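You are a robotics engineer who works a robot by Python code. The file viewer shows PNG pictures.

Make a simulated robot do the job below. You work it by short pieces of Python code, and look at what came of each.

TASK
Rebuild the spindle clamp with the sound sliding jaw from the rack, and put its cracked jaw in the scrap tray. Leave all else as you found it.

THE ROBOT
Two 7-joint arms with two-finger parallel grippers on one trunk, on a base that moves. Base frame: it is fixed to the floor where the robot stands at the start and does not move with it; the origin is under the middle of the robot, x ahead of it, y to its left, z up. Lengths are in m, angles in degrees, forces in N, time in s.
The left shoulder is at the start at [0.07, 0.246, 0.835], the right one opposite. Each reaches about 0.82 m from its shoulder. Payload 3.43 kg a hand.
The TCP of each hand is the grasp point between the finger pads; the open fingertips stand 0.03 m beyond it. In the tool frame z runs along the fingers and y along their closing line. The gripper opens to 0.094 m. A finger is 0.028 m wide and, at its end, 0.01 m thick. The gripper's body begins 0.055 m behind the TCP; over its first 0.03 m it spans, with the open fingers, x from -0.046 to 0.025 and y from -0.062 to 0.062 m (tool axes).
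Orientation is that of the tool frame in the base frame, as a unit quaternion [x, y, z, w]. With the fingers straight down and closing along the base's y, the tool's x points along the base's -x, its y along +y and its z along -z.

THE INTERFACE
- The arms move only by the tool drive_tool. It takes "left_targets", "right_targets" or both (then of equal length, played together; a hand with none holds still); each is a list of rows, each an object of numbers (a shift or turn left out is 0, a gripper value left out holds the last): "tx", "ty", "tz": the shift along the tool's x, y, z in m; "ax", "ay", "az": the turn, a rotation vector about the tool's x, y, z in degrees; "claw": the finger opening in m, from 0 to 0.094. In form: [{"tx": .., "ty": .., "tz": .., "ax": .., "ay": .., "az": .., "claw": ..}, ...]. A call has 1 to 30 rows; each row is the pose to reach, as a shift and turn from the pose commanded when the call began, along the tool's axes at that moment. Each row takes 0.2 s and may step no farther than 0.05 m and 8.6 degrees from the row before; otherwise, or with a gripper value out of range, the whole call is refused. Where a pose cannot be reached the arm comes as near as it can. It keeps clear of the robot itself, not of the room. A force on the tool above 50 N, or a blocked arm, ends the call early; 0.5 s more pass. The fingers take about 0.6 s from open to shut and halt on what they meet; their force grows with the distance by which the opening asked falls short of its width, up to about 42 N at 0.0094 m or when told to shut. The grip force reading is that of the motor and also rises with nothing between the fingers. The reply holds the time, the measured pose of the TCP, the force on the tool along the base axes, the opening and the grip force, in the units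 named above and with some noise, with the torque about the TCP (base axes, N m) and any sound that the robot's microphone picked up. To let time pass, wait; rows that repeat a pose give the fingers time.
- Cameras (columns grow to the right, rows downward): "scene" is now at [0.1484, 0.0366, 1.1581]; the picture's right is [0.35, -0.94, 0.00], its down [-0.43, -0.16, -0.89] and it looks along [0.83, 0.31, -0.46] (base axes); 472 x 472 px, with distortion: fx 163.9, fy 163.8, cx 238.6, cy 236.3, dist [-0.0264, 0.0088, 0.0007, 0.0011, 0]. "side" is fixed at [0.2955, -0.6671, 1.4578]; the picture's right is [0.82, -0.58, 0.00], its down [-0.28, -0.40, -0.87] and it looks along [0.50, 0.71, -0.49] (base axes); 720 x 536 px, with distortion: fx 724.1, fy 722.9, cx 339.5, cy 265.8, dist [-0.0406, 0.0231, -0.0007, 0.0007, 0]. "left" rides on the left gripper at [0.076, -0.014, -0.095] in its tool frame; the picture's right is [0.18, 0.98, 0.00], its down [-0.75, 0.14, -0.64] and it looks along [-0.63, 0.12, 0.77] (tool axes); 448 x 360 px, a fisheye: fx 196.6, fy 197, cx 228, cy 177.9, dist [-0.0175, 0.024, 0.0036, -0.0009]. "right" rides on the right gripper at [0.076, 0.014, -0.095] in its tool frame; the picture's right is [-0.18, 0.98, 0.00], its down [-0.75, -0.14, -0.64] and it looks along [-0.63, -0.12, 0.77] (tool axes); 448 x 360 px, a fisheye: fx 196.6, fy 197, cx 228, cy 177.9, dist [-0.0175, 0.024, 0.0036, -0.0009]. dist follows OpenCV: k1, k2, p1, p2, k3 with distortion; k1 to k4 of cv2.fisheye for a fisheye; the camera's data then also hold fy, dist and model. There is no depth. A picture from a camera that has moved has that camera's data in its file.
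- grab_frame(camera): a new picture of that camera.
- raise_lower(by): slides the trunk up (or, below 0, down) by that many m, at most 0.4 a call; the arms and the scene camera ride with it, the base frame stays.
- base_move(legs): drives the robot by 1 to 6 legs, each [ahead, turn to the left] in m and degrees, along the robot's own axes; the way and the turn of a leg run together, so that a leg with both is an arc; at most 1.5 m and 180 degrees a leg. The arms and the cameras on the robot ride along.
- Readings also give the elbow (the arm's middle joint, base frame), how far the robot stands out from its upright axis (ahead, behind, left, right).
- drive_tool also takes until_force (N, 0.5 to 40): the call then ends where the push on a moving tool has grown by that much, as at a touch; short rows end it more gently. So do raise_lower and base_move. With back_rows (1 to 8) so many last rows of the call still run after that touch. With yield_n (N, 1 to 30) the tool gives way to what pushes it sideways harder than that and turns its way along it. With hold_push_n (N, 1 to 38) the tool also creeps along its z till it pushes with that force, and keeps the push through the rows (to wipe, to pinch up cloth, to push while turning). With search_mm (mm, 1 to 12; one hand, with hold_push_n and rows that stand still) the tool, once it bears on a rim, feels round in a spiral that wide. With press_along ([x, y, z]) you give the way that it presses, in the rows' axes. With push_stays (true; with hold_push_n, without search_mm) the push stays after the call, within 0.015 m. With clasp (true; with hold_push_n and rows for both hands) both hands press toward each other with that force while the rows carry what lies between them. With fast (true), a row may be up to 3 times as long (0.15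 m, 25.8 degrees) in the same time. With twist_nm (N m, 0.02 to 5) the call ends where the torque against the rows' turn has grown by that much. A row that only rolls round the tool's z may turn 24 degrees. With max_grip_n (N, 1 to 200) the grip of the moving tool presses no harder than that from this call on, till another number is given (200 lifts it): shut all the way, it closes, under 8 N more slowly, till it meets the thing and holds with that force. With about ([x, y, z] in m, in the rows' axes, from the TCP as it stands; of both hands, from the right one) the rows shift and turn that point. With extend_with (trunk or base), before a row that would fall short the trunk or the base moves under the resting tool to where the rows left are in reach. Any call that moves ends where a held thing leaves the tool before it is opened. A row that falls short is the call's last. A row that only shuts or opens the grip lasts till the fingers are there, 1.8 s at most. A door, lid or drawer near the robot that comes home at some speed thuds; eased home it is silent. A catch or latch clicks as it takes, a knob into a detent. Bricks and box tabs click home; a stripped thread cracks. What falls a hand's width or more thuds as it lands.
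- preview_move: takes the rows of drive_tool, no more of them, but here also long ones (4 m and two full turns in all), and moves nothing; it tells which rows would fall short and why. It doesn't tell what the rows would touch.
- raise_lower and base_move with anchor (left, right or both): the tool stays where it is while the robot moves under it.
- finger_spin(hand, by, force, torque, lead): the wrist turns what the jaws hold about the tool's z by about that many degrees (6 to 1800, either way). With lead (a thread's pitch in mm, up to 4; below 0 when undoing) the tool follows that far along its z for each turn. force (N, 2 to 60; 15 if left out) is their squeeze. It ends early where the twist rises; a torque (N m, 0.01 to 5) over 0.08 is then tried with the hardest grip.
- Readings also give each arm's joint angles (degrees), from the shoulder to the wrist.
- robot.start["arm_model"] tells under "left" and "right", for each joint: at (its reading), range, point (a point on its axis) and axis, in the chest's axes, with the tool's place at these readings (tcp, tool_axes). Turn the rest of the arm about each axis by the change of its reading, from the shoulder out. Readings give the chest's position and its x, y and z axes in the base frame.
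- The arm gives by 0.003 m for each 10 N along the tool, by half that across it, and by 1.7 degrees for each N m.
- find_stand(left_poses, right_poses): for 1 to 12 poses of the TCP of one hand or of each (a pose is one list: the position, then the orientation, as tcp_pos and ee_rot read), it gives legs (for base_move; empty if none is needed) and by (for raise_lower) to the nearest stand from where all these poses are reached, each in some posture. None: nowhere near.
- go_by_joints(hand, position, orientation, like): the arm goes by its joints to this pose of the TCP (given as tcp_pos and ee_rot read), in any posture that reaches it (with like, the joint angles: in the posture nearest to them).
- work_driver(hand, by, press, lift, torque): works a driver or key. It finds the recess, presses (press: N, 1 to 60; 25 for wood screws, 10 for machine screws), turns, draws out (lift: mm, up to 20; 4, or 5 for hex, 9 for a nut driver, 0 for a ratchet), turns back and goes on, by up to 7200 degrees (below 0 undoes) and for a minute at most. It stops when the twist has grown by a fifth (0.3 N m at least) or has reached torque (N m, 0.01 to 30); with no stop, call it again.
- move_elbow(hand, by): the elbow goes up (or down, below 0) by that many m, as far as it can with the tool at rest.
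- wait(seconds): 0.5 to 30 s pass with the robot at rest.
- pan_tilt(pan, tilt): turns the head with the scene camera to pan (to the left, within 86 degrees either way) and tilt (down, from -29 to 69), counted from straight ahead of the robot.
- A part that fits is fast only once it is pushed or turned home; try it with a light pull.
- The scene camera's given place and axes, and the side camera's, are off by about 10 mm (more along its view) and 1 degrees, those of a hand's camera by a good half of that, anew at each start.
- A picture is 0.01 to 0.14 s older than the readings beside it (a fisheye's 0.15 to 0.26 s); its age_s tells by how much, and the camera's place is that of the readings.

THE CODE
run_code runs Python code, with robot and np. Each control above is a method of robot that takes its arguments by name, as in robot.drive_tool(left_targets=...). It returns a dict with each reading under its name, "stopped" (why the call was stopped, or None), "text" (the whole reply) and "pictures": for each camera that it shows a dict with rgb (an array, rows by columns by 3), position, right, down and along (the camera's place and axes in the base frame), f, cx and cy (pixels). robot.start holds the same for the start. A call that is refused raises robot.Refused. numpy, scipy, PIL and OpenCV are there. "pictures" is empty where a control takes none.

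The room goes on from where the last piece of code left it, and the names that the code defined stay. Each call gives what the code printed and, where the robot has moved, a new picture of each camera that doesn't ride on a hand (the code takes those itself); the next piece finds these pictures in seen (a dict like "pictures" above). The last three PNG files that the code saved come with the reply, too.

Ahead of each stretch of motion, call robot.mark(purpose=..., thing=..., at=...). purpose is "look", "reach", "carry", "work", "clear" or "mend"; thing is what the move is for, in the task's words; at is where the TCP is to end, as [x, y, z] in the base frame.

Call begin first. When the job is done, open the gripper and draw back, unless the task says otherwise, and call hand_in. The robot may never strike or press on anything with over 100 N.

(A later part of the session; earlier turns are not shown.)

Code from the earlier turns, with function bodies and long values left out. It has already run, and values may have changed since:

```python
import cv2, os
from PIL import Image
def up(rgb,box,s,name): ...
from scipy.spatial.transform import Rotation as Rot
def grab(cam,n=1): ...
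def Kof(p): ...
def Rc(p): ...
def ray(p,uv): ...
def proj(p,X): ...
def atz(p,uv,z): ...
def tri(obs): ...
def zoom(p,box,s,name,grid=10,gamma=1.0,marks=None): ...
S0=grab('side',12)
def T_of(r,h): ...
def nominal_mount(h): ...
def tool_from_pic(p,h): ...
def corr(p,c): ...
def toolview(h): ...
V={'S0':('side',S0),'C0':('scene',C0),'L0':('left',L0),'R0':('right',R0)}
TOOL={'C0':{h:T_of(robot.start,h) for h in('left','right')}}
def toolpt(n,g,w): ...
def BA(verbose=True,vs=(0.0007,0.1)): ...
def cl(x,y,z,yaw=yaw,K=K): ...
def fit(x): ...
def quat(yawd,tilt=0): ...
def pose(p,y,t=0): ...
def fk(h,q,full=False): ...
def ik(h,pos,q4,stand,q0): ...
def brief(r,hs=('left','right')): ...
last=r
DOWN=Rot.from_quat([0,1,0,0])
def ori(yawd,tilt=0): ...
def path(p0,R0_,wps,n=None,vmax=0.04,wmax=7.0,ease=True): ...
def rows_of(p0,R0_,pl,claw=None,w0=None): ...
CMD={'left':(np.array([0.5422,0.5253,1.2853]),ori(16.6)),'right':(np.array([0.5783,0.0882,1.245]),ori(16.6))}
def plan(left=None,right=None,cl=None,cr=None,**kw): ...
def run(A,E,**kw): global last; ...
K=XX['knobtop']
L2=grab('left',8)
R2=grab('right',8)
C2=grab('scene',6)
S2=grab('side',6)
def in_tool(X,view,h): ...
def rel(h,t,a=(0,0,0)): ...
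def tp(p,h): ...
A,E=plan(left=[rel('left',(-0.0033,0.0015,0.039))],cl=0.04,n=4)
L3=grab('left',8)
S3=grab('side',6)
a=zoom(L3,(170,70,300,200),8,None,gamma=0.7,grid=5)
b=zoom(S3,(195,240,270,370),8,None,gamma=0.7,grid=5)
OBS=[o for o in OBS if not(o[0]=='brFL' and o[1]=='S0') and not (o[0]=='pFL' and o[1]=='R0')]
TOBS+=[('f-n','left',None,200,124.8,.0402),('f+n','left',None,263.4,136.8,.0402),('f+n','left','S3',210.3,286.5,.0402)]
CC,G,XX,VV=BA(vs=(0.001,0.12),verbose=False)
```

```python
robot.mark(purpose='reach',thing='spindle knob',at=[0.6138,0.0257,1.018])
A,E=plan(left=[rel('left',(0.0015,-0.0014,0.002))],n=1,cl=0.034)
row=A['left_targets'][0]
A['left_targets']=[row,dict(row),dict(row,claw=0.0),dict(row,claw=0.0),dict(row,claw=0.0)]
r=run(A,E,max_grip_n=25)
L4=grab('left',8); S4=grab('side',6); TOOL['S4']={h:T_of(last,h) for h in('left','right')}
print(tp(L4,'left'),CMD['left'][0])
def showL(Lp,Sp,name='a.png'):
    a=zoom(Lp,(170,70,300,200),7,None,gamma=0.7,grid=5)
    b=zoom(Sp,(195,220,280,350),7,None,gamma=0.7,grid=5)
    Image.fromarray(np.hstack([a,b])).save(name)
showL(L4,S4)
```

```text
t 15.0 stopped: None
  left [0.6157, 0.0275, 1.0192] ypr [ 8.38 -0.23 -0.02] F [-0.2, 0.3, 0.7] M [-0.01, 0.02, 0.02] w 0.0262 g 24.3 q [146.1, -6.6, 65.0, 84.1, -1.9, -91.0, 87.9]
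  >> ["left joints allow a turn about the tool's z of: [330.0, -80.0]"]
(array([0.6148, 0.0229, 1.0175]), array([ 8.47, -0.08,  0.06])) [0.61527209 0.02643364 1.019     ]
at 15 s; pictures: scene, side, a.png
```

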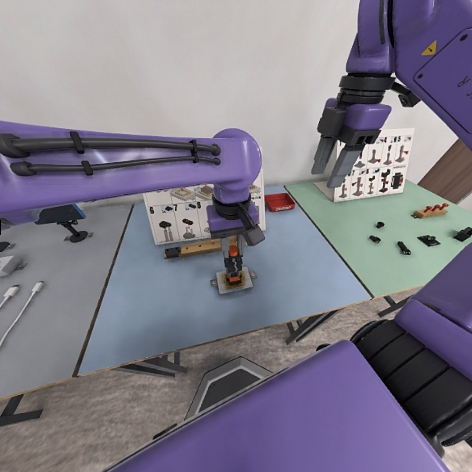

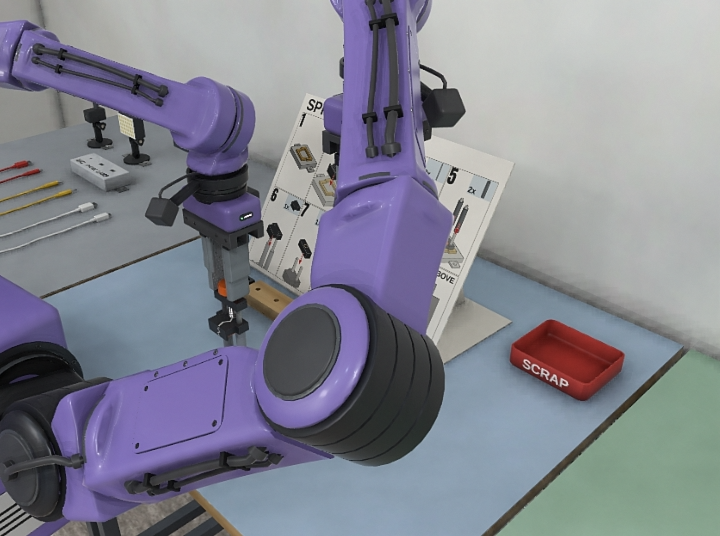

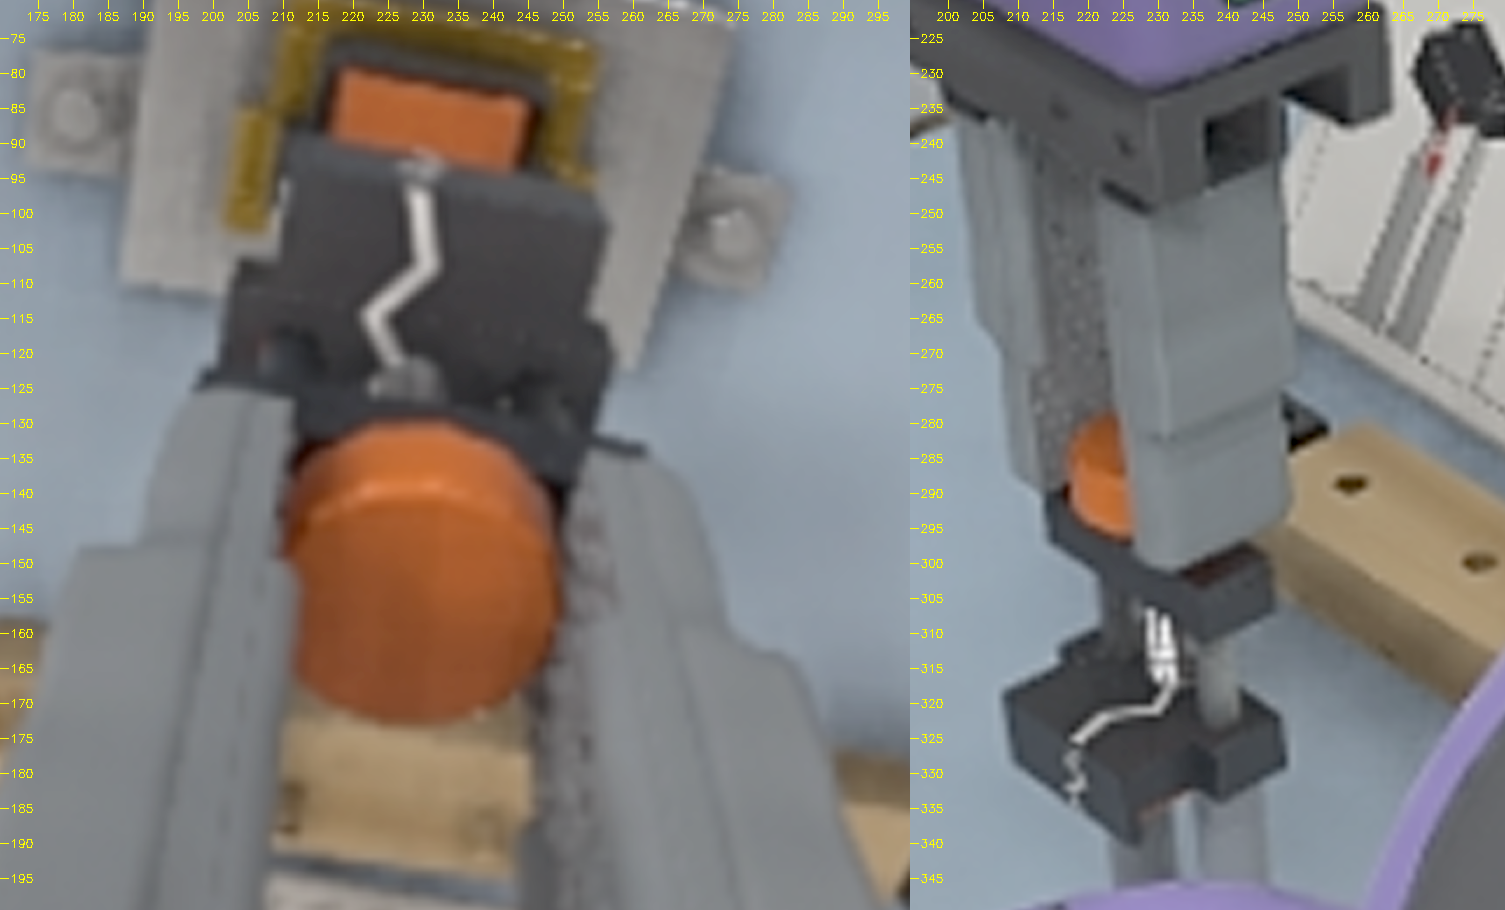

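```python
KNOB_GRASP=CMD['left']
robot.mark(purpose='work',thing='spindle',at=[0.6138,0.0257,1.024])
A,E=plan(left=[rel('left',(0,0,-0.006))],n=5,ease=False)
r=run(A,E,until_force=5)
L5=grab('left',6); S5=grab('side',6)
print(tp(L5,'left'),CMD['left'][0])
showL(L5,S5)
```

```text
t 16.4 stopped: stopped in row 5 (left hand): the force on the tool changed by as much as was asked; the commanded pose now lies on the row's line, as far along as the tool got
  left [0.6158, 0.0279, 1.0192] ypr [ 8.38 -0.23 -0.02] F [-0.7, -2.6, -0.1] M [-0.07, 0.05, -0.02] w 0.0262 g 24.7 q [146.1, -6.4, 64.9, 84.3, -1.9, -90.8, 87.6]
  >> ["left joints allow a turn about the tool's z of: [330.0, -80.0]", "stopped in row 5 (left hand): the force on the tool changed by as much as was asked; the commanded pose now lies on the row's line, as far along as the tool got"]
(array([0.6141, 0.0243, 1.017 ]), array([ 8.49, -0.07, -0.1 ])) [0.6158 0.0279 1.0192]
at 16 s; pictures: scene, side, a.png
```

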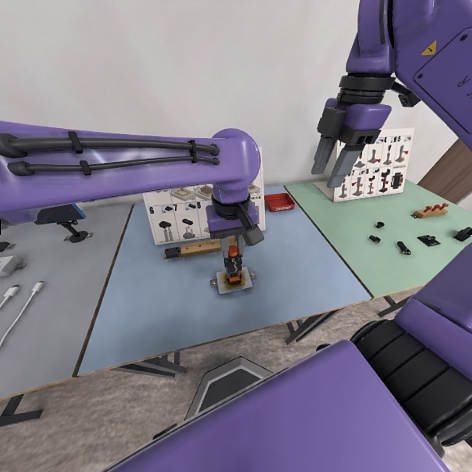

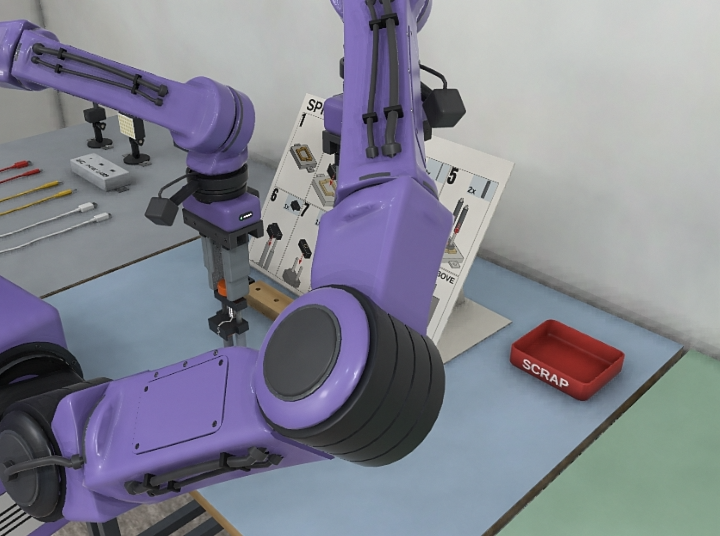

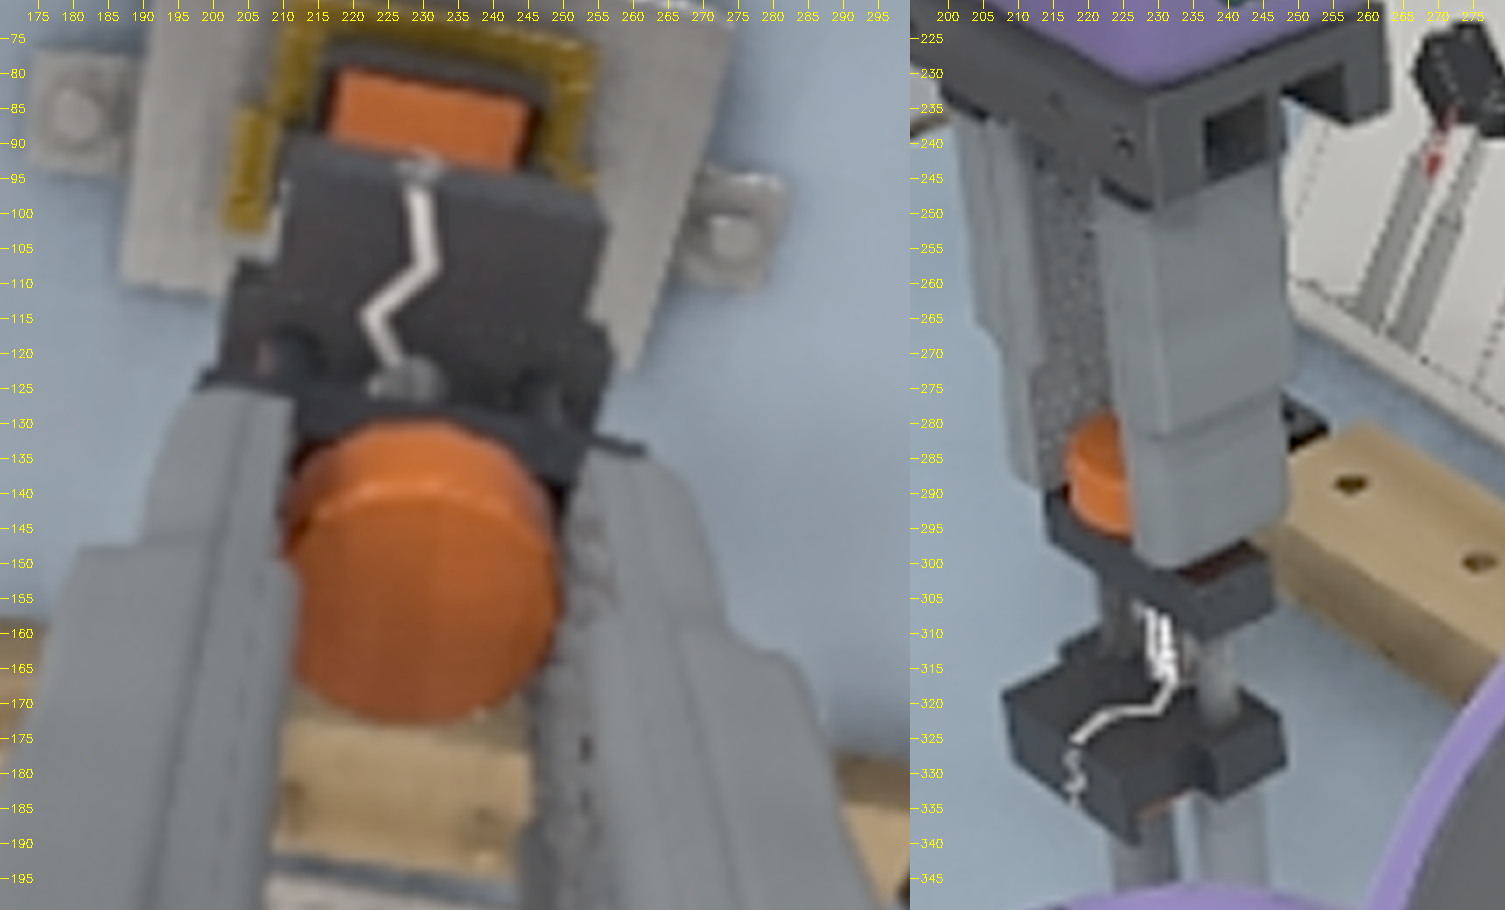

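```python
CMD['left']=KNOB_GRASP
robot.mark(purpose='work',thing='spindle',at=[0.6138,0.0257,1.019])
A,E=plan(left=[rel('left',(0,0,0),(0,0,-64))],n=8,ease=False)
r=run(A,E,twist_nm=0.25)
L6=grab('left',6); S6=grab('side',6)
print(tp(L6,'left'),CMD['left'][0])
showL(L6,S6)
```

```text
t 18.6 stopped: None
  left [0.6161, 0.0261, 1.0191] ypr [7.259e+01 2.500e-01 4.000e-02] F [-0.1, -2.7, -0.2] M [-0.06, 0.0, -0.01] w 0.0262 g 23.8 q [155.0, -11.4, 56.1, 84.1, 10.4, -86.7, 141.4]
  >> ["left joints allow a turn about the tool's z of: [360.0, -40.0]"]
(array([0.6155, 0.0256, 1.0177]), array([ 7.264e+01,  3.700e-01, -4.000e-02])) [0.61527209 0.02643364 1.019     ]
at 19 s; pictures: scene, side, a.png
```

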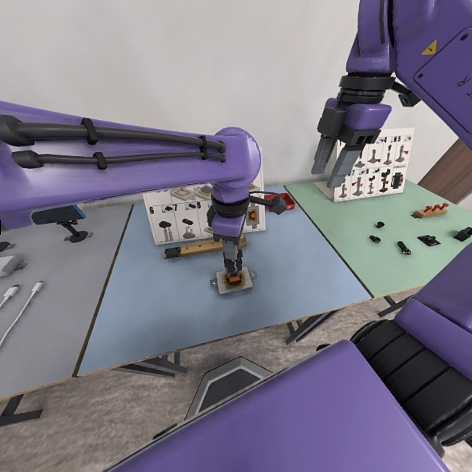

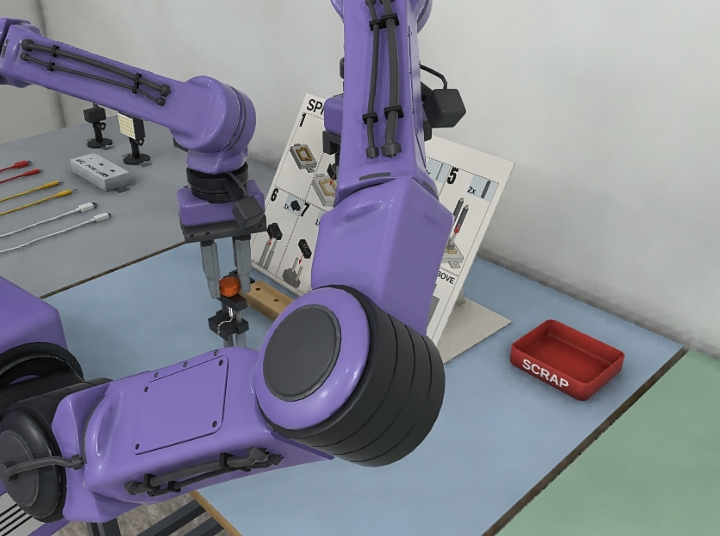

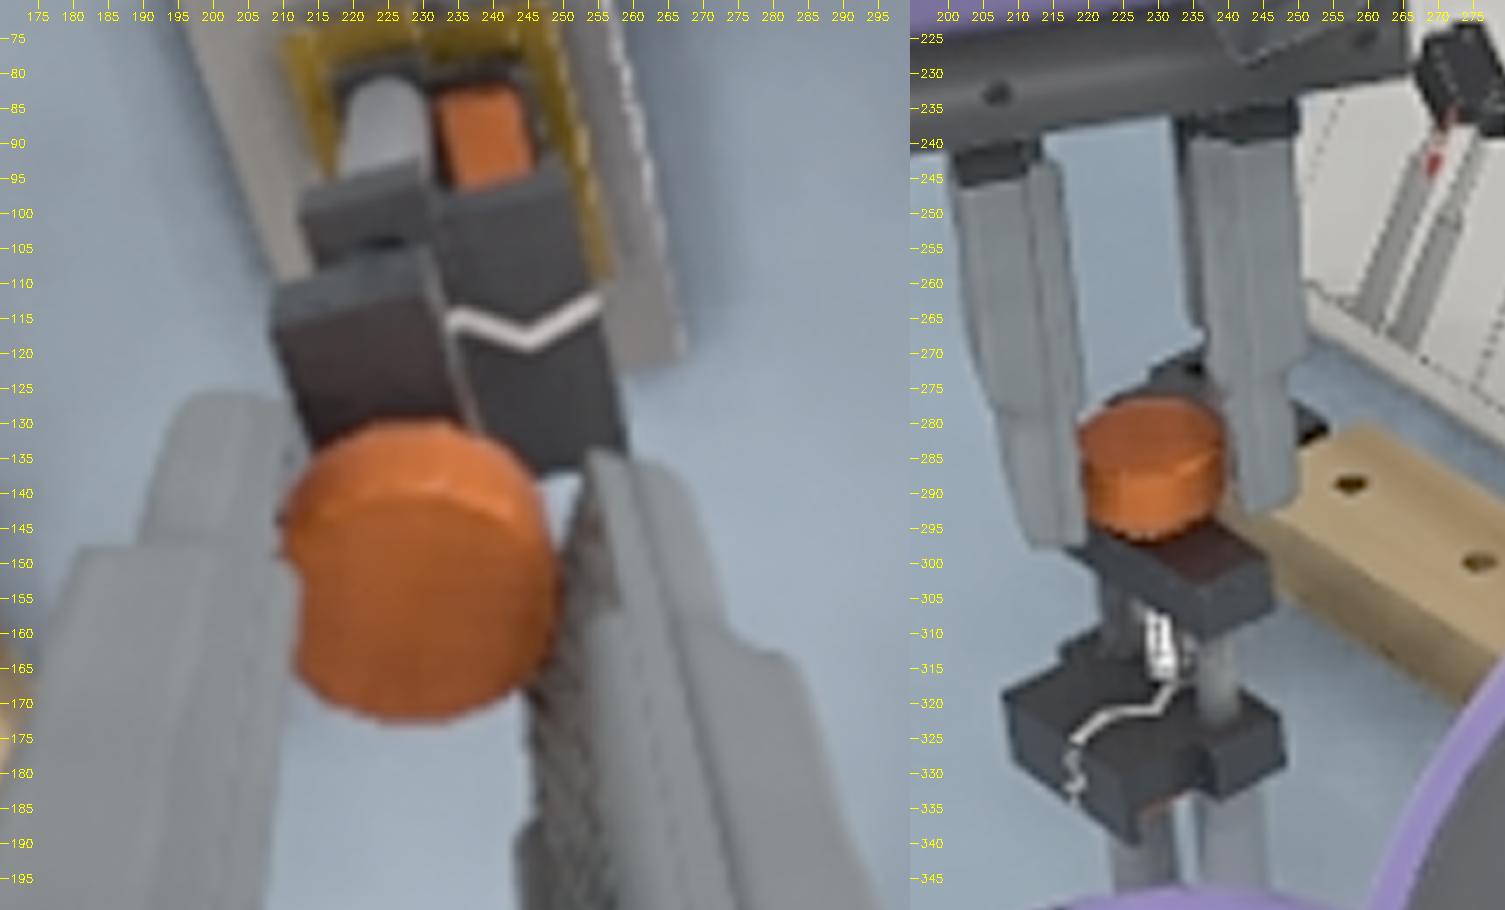

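```python
def orange(p,box):
    x0,y0,x1,y1=box; a=np.asarray(p['rgb']).astype(float)[y0:y1,x0:x1]
    return np.clip((a[...,0]-a[...,2]-10)/70,0,1)
def knob_edges(p,cols=(226,232)):
    o=orange(p,(cols[0],225,cols[1],300)).mean(1); i=np.where(o>0.5)[0]
    if len(i)==0: return None
    a,b=i[0],i[-1]
    return 225+a-(o[a]-.5)/(o[a]-o[a-1]),225+b+(o[b]-.5)/(o[b]-o[b+1]+1e-9)
print(knob_edges(S0),knob_edges(S6), 'px per mm',(proj(VV['S0'],K)-proj(VV['S0'],K+[0,0,.001]))[0])
r=robot.finger_spin(hand='left',by=-360,force=15,lead=-1.25); last=r; brief(r,['left'])
L7=grab('left',6); S7=grab('side',6)
print(tp(L7,'left'),knob_edges(S7))
showL(L7,S7)
```

```text
(np.float64(276.63157894736844), np.float64(296.78600822909414)) (np.float64(276.6782178217822), np.float64(296.4619565206847)) px per mm [0.06670915 0.69928771]
t 48.2 stopped: None
  left [0.6145, 0.0249, 1.0238] ypr [72.18  0.14 -0.19] F [0.1, -0.4, 0.2] M [0.01, 0.0, 0.03] w 0.0416 g 0.1 q [155.3, -11.5, 56.4, 83.7, 10.5, -87.2, 141.2]
  >> ['fingers rolled: -360.0', 'strokes: 3']
(array([0.6144, 0.0232, 1.0227]), array([ 7.216e+01,  6.000e-02, -3.100e-01])) (np.float64(273.76255707762556), np.float64(292.9999999978238))
at 48 s; pictures: scene, side, a.png
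```

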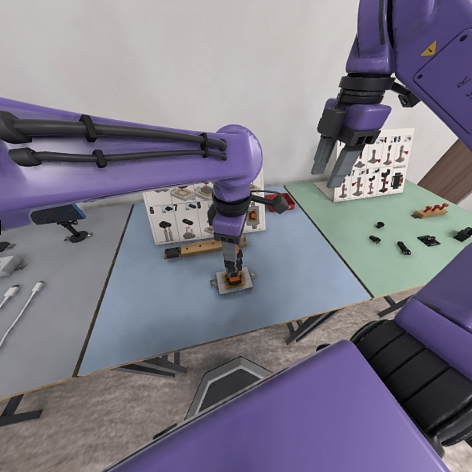

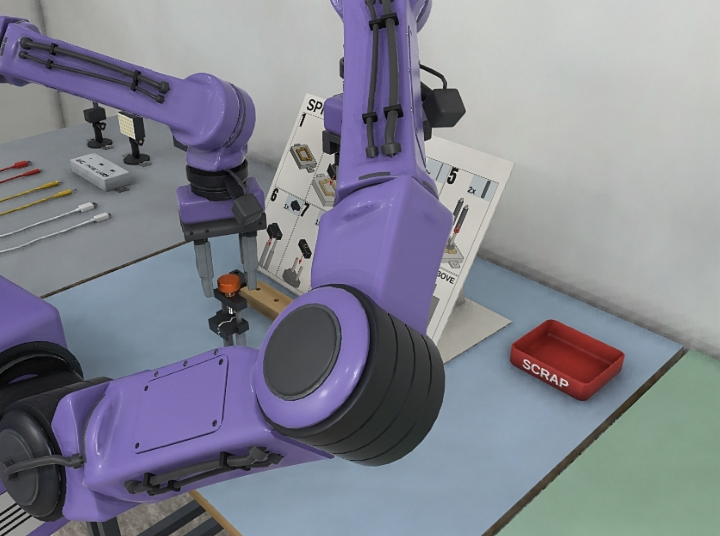

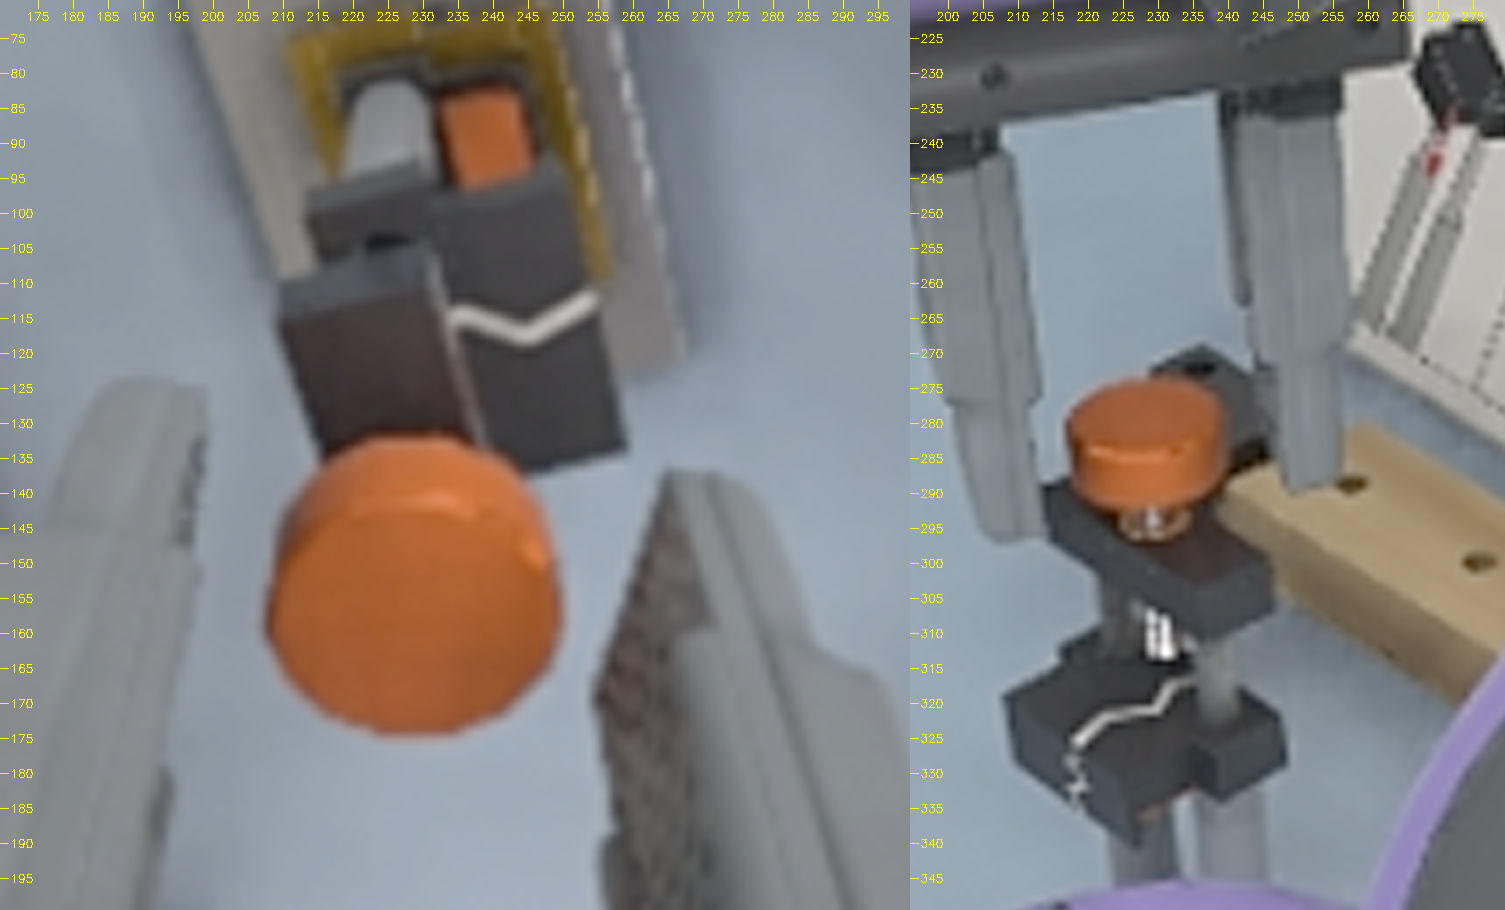

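```python
CMD['left']=(np.array([0.6148,0.0252,1.0238]),ori(72.2))
def ramp(A,step):
    n=int(np.ceil(abs(A)/step+0.9)); w=np.ones(n); w[0]=0.55; w[-1]=0.55
    return np.cumsum(w)/w.sum()*A
def roll_back(A,claw=None):
    rows=[dict(az=float(a)) for a in ramp(A,23.5)]
    if claw: rows=[dict(claw=claw)]+rows
    return rows
def do_rows(h,rows,**kw):
    l=rows[-1]; E={h:rel(h,[l.get(k,0) for k in('tx','ty','tz')],[l.get(k,0) for k in('ax','ay','az')])}
    return run({h+'_targets':rows},E,**kw)
rows=roll_back(288); rows+=[dict(rows[-1],claw=0.0)]
print(robot.preview_move(left_targets=rows)['text'])
robot.mark(purpose='work',thing='spindle',at=[0.6148,0.0252,1.027])
r=do_rows('left',rows,max_grip_n=20)
L8=grab('left',4); S8=grab('side',4); print(knob_edges(S8))
showL(L8,S8)
```

```text
every row is in reach
t 52.8 stopped: None
  left [0.617, 0.0251, 1.023] ypr [143.89   0.36   0.  ] F [2.5, -0.7, 0.4] M [0.01, -0.04, 0.01] w 0.0263 g 20.2 q [100.4, -4.3, 109.9, 83.8, -26.6, -141.2, -86.5]
  >> ["left joints allow a turn about the tool's z of: [100.0, -280.0]"]
None
at 53 s; pictures: scene, side, a.png
```

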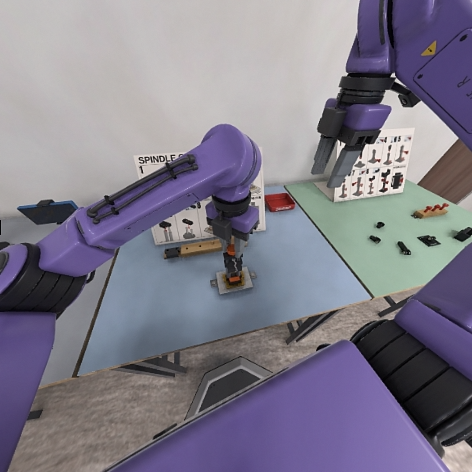

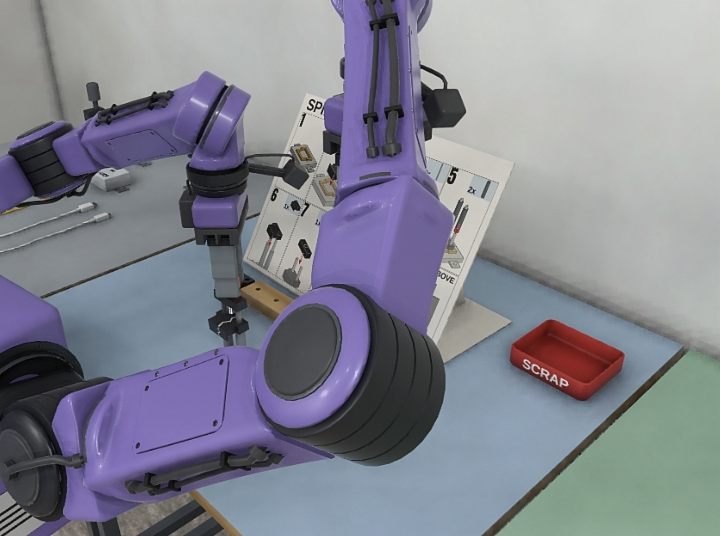

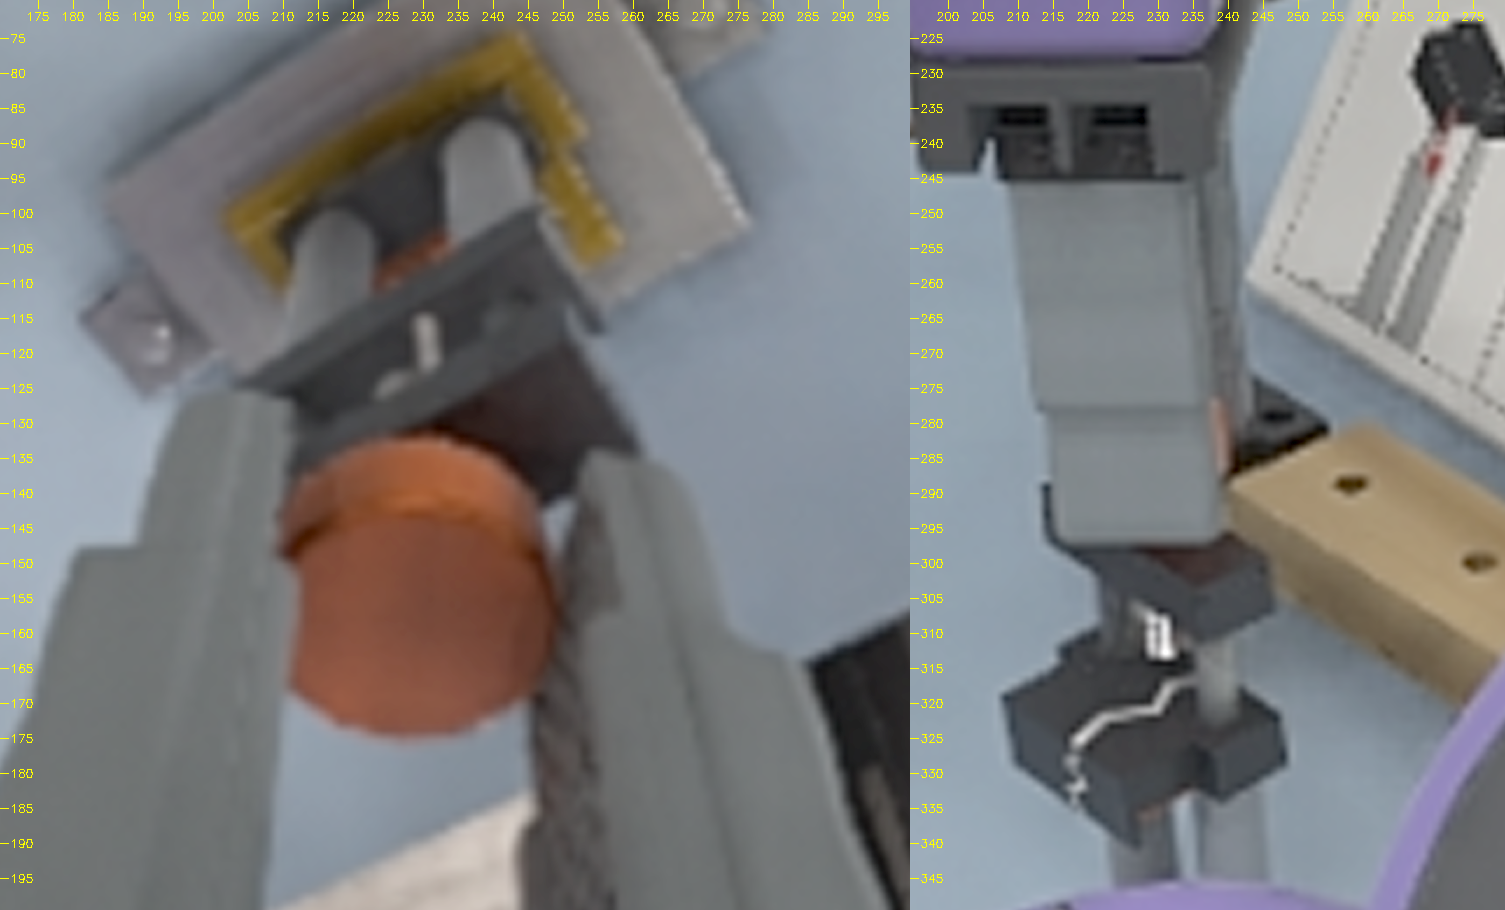

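```python
def stroke(A,dz,step=20,still=2):
    a=ramp(A,step); rows=[dict(az=float(x),tz=float(dz*x/A)) for x in a]
    return rows+[dict(rows[-1]) for i in range(still)]
rows=stroke(-270,-0.0036)
print(len(rows),robot.preview_move(left_targets=rows)['text'])
r=do_rows('left',rows,twist_nm=0.3)
L9=grab('left',4); S9=grab('side',4); print(knob_edges(S9),CMD['left'][0])
showL(L9,S9)
```

```text
17 every row is in reach
t 56.3 stopped: None
  left [0.615, 0.0246, 1.0278] ypr [ 5.364e+01 -5.000e-02 -1.500e-01] F [0.2, -0.4, 0.3] M [0.13, 0.03, 0.0] w 0.0263 g 20.2 q [152.6, -9.6, 59.3, 83.5, 6.8, -88.9, 126.4]
  >> ["left joints allow a turn about the tool's z of: [360.0, -50.0]"]
(np.float64(272.0993788819876), np.float64(290.59276017986895)) [0.6148 0.0252 1.0274]
at 56 s; pictures: scene, side, a.png
```

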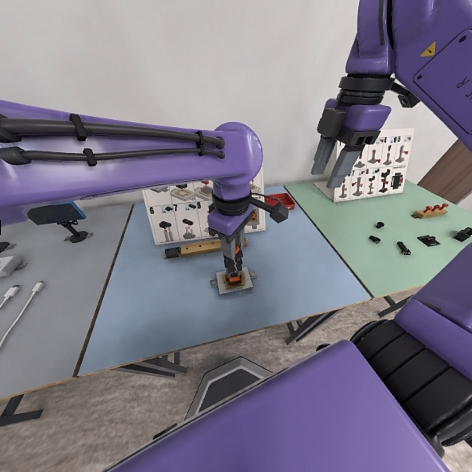

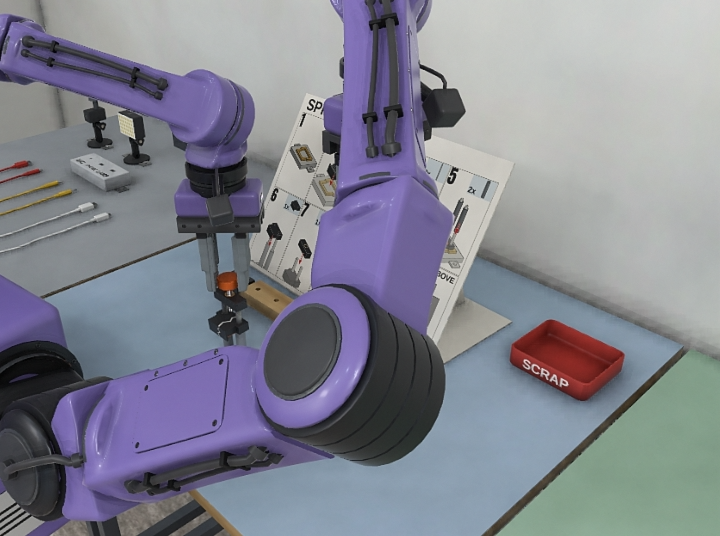

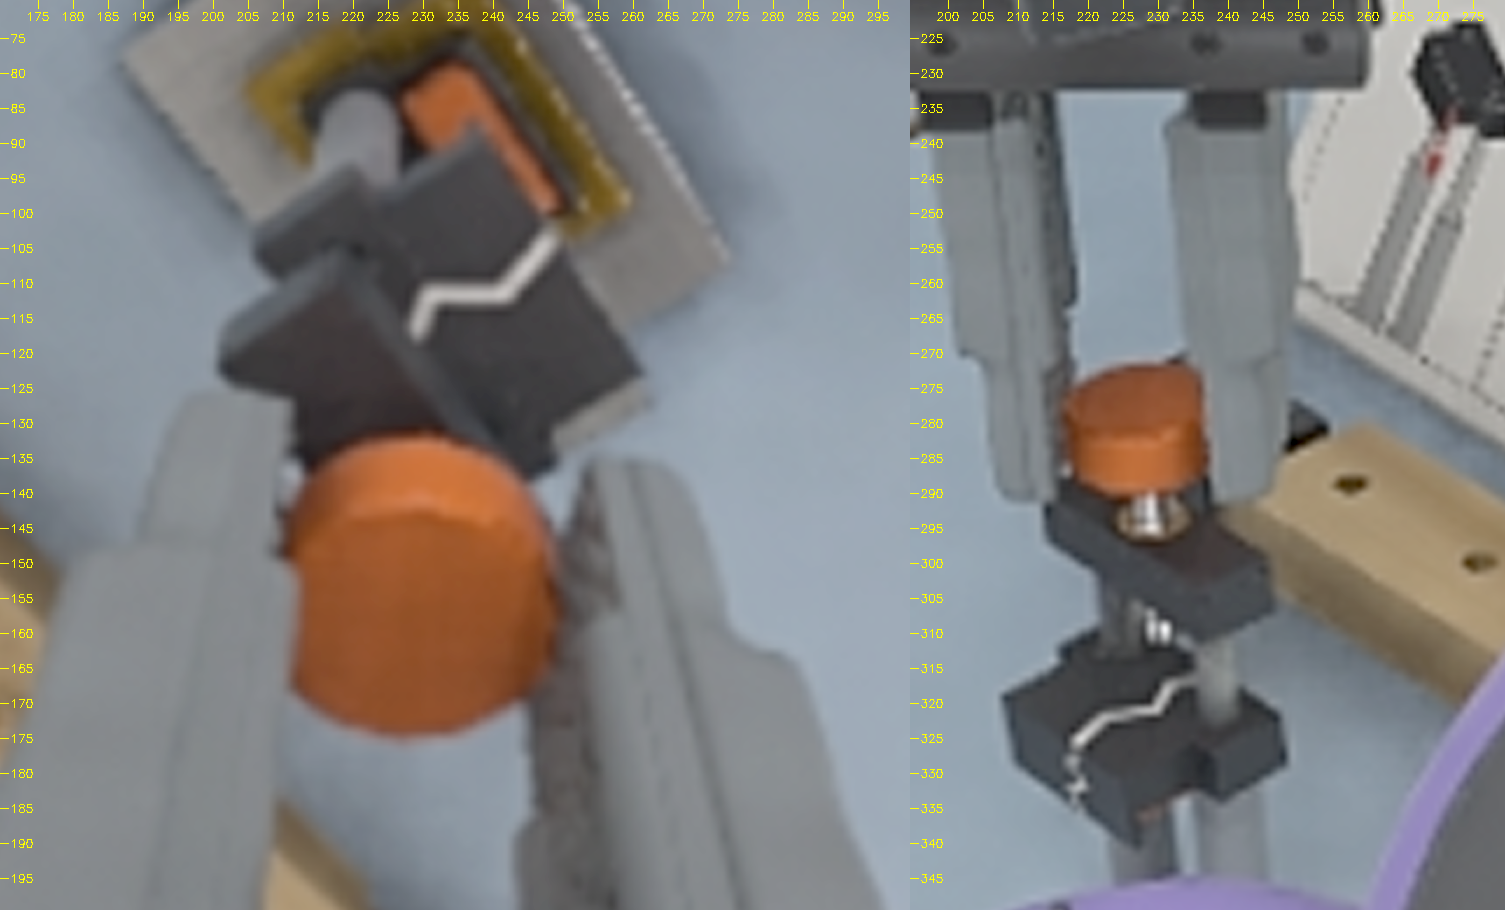

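```python
P9=CMD['left']
A,E=plan(left=[rel('left',(0,0,-0.008))],n=5,ease=False)
r=run(A,E,until_force=5)
L10=grab('left',4); S10=grab('side',4); print(knob_edges(S10),CMD['left'][0])
showL(L10,S10)
```

```text
t 57.5 stopped: stopped in row 3 (left hand): the force on the tool changed by as much as was asked; the commanded pose now lies on the row's line, as far along as the tool got
  left [0.6149, 0.0239, 1.0261] ypr [53.75  0.31  0.16] F [-0.7, -0.2, -0.9] M [0.01, 0.02, 0.02] w 0.0263 g 20.9 q [152.5, -9.9, 59.1, 83.0, 7.3, -89.4, 126.3]
  >> ["left joints allow a turn about the tool's z of: [360.0, -50.0]", 'heard: pop', "stopped in row 3 (left hand): the force on the tool changed by as much as was asked; the commanded pose now lies on the row's line, as far along as the tool got"]
(np.float64(271.86574074074076), np.float64(290.359813083406)) [0.6149 0.0239 1.0261]
at 57 s; pictures: scene, side, a.png
```

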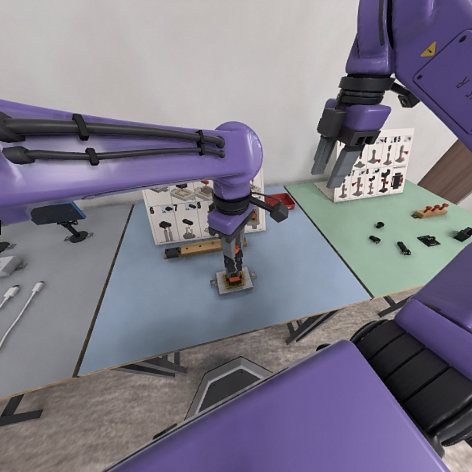

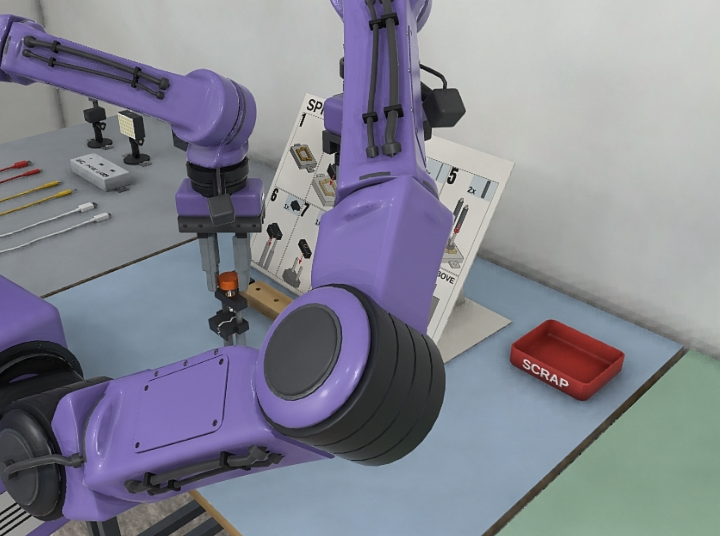

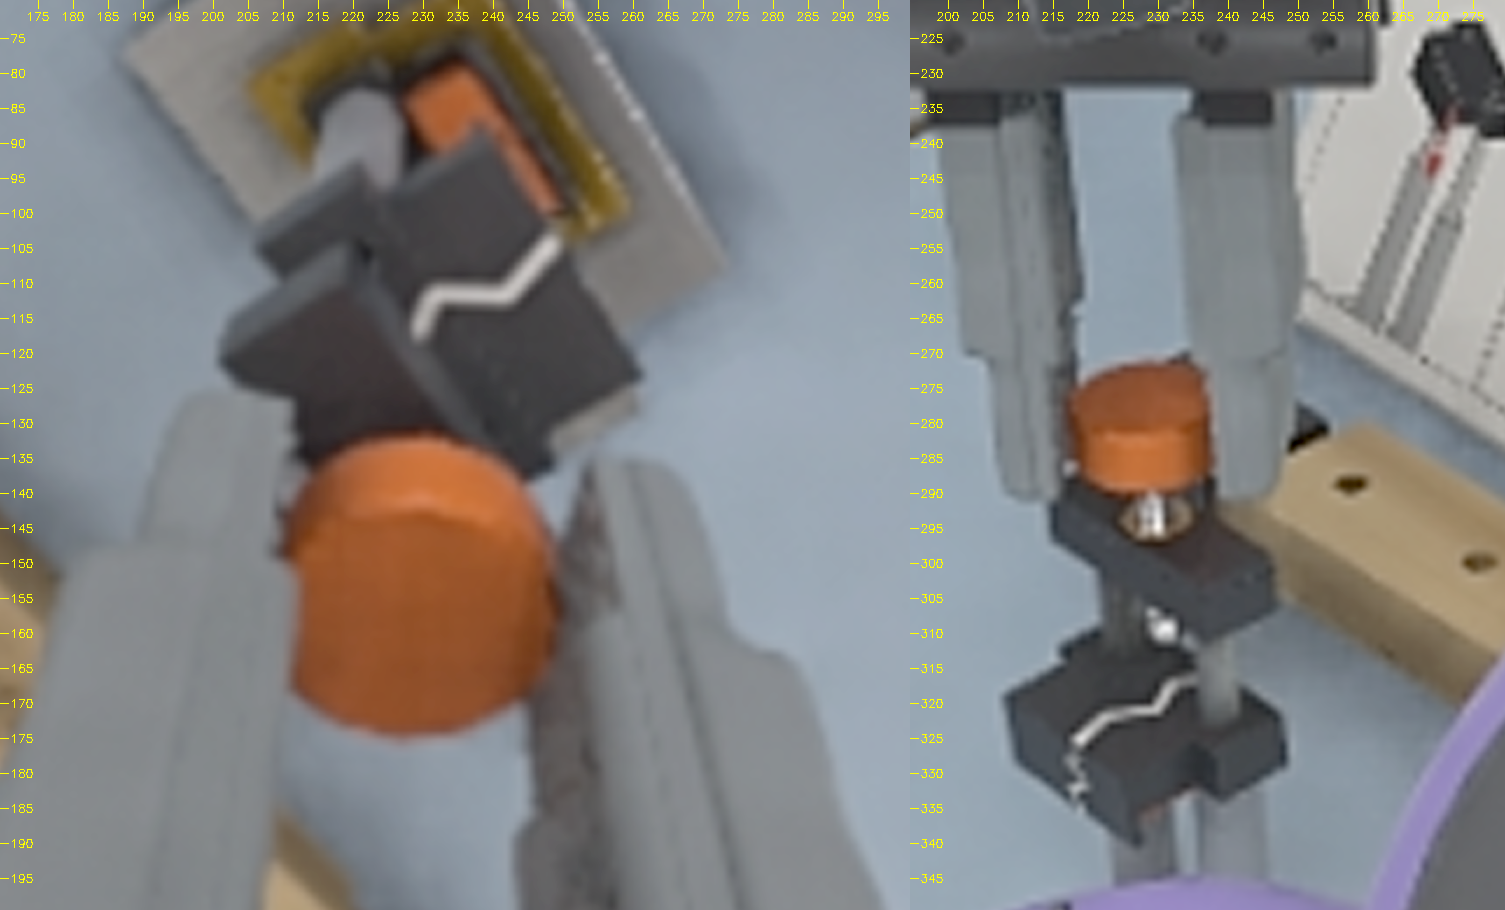

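```python
def gray(p): return cv2.cvtColor(np.asarray(p['rgb']),cv2.COLOR_RGB2GRAY).astype(np.float32)
def shift(pa,pb,box,init=(0,0)):
    x0,y0,x1,y1=box; a=gray(pa)[y0:y1,x0:x1]; b=gray(pb)
    W=np.array([[1,0,x0+init[0]],[0,1,y0+init[1]]],np.float32)
    try:
        cc,W=cv2.findTransformECC(a,b,W,cv2.MOTION_TRANSLATION,(3,100,1e-5),None,1)
        return (round(float(W[0,2]-x0),2),round(float(W[1,2]-y0),2),round(cc,3))
    except Exception as e: return None
S10b=grab('side',10); L10b=grab('left',10); C10=grab('scene',10)
boxes={'bridgeR':(238,299,250,310),'bridgeL':(210,292,220,302),'jawL':(204,314,216,332),'jawR':(238,322,252,336),'crack':(214,319,229,335),'sleeves':(220,336,248,345),'rackhole':(270,294,282,306)}
for n,b in boxes.items(): print(n,[shift(S0,p,b) for p in (S5,S6,S7,S8,S9,S10,S10b)])
for n,b in {'plateL':(183,72,196,86),'plateR':(264,98,278,114),'nestL':(202,76,212,90),'nestR':(250,92,262,106),'pad':(226,76,238,88),'sleeve':(211,78,226,92),'jaw':(250,114,264,130),'crack':(228,100,250,118),'bridge':(198,112,212,125)}.items(): print(n,shift(L9,L10b,b))
a=np.hstack([zoom(p,(200,265,260,350),8,None,gamma=0.6,grid=5) for p in (S0,S9,S10b)])
Image.fromarray(a).save('a.png')
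a=np.hstack([zoom(p,(180,45,280,140),8,None,gamma=0.6,grid=5) for p in (L9,L10b)])
Image.fromarray(a).save('b.png')
a=np.hstack([zoom(p,(205,235,262,298),12,None,gamma=0.6,grid=5) for p in (C2,C10)])
Image.fromarray(a).save('c.png')
```

```text
bridgeR [(-0.05, -0.09, 0.921), (-0.12, 0.03, 0.957), (-0.02, -0.03, 0.975), (-0.15, 0.08, 0.969), (-0.15, 0.12, 0.969), (0.27, -0.11, 0.978), (0.28, -0.1, 0.978)]
bridgeL [(0.06, 0.08, 0.998), (4.63, 3.39, 0.809), (-0.15, -0.34, 0.931), (-0.61, 0.53, 0.89), (-0.12, 0.15, 0.972), (0.59, -0.11, 0.967), (0.59, -0.1, 0.967)]
jawL [(-0.03, -0.03, 0.998), (-0.05, -0.04, 0.999), (0.22, 0.15, 0.995), (0.11, 0.17, 0.995), (0.14, 0.19, 0.995), (0.31, 0.09, 0.994), (0.32, 0.07, 0.994)]
jawR [(-0.01, -0.14, 0.996), (-0.04, -0.1, 0.997), (0.1, -0.23, 0.996), (0.01, -0.22, 0.995), (0.06, -0.25, 0.994), (0.16, -0.31, 0.994), (0.16, -0.28, 0.994)]
crack [(-0.02, -0.12, 0.993), (-0.01, -0.1, 0.994), (0.25, 0.14, 0.966), (0.13, 0.2, 0.967), (0.18, 0.18, 0.966), (0.3, 0.08, 0.967), (0.3, 0.08, 0.967)]
sleeves [(0.08, -0.07, 0.981), (-0.02, -0.17, 0.979), (0.04, -0.15, 0.975), (-0.04, -0.16, 0.979), (0.05, -0.11, 0.975), (-0.0, -0.25, 0.977), (0.02, -0.25, 0.977)]
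rackhole [(-0.01, -0.0, 0.996), (0.0, -0.01, 0.996), (-0.01, 0.01, 0.996), (-0.02, -0.04, 0.996), (-0.02, -0.02, 0.995), (-0.03, -0.0, 0.996), (-0.01, 0.0, 0.996)]
plateL (0.41, -0.63, 0.98)
plateR (-0.49, 0.19, 0.954)
nestL (0.53, -0.33, 0.976)
nestR (0.14, 0.35, 0.931)
pad (0.53, 0.36, 0.98)
sleeve (0.34, -0.13, 0.992)
jaw (0.04, 0.39, 0.988)
crack (0.53, 0.09, 0.994)
bridge (0.41, -0.65, 0.997)
at 57 s; pictures: a.png, b.png, c.png
```

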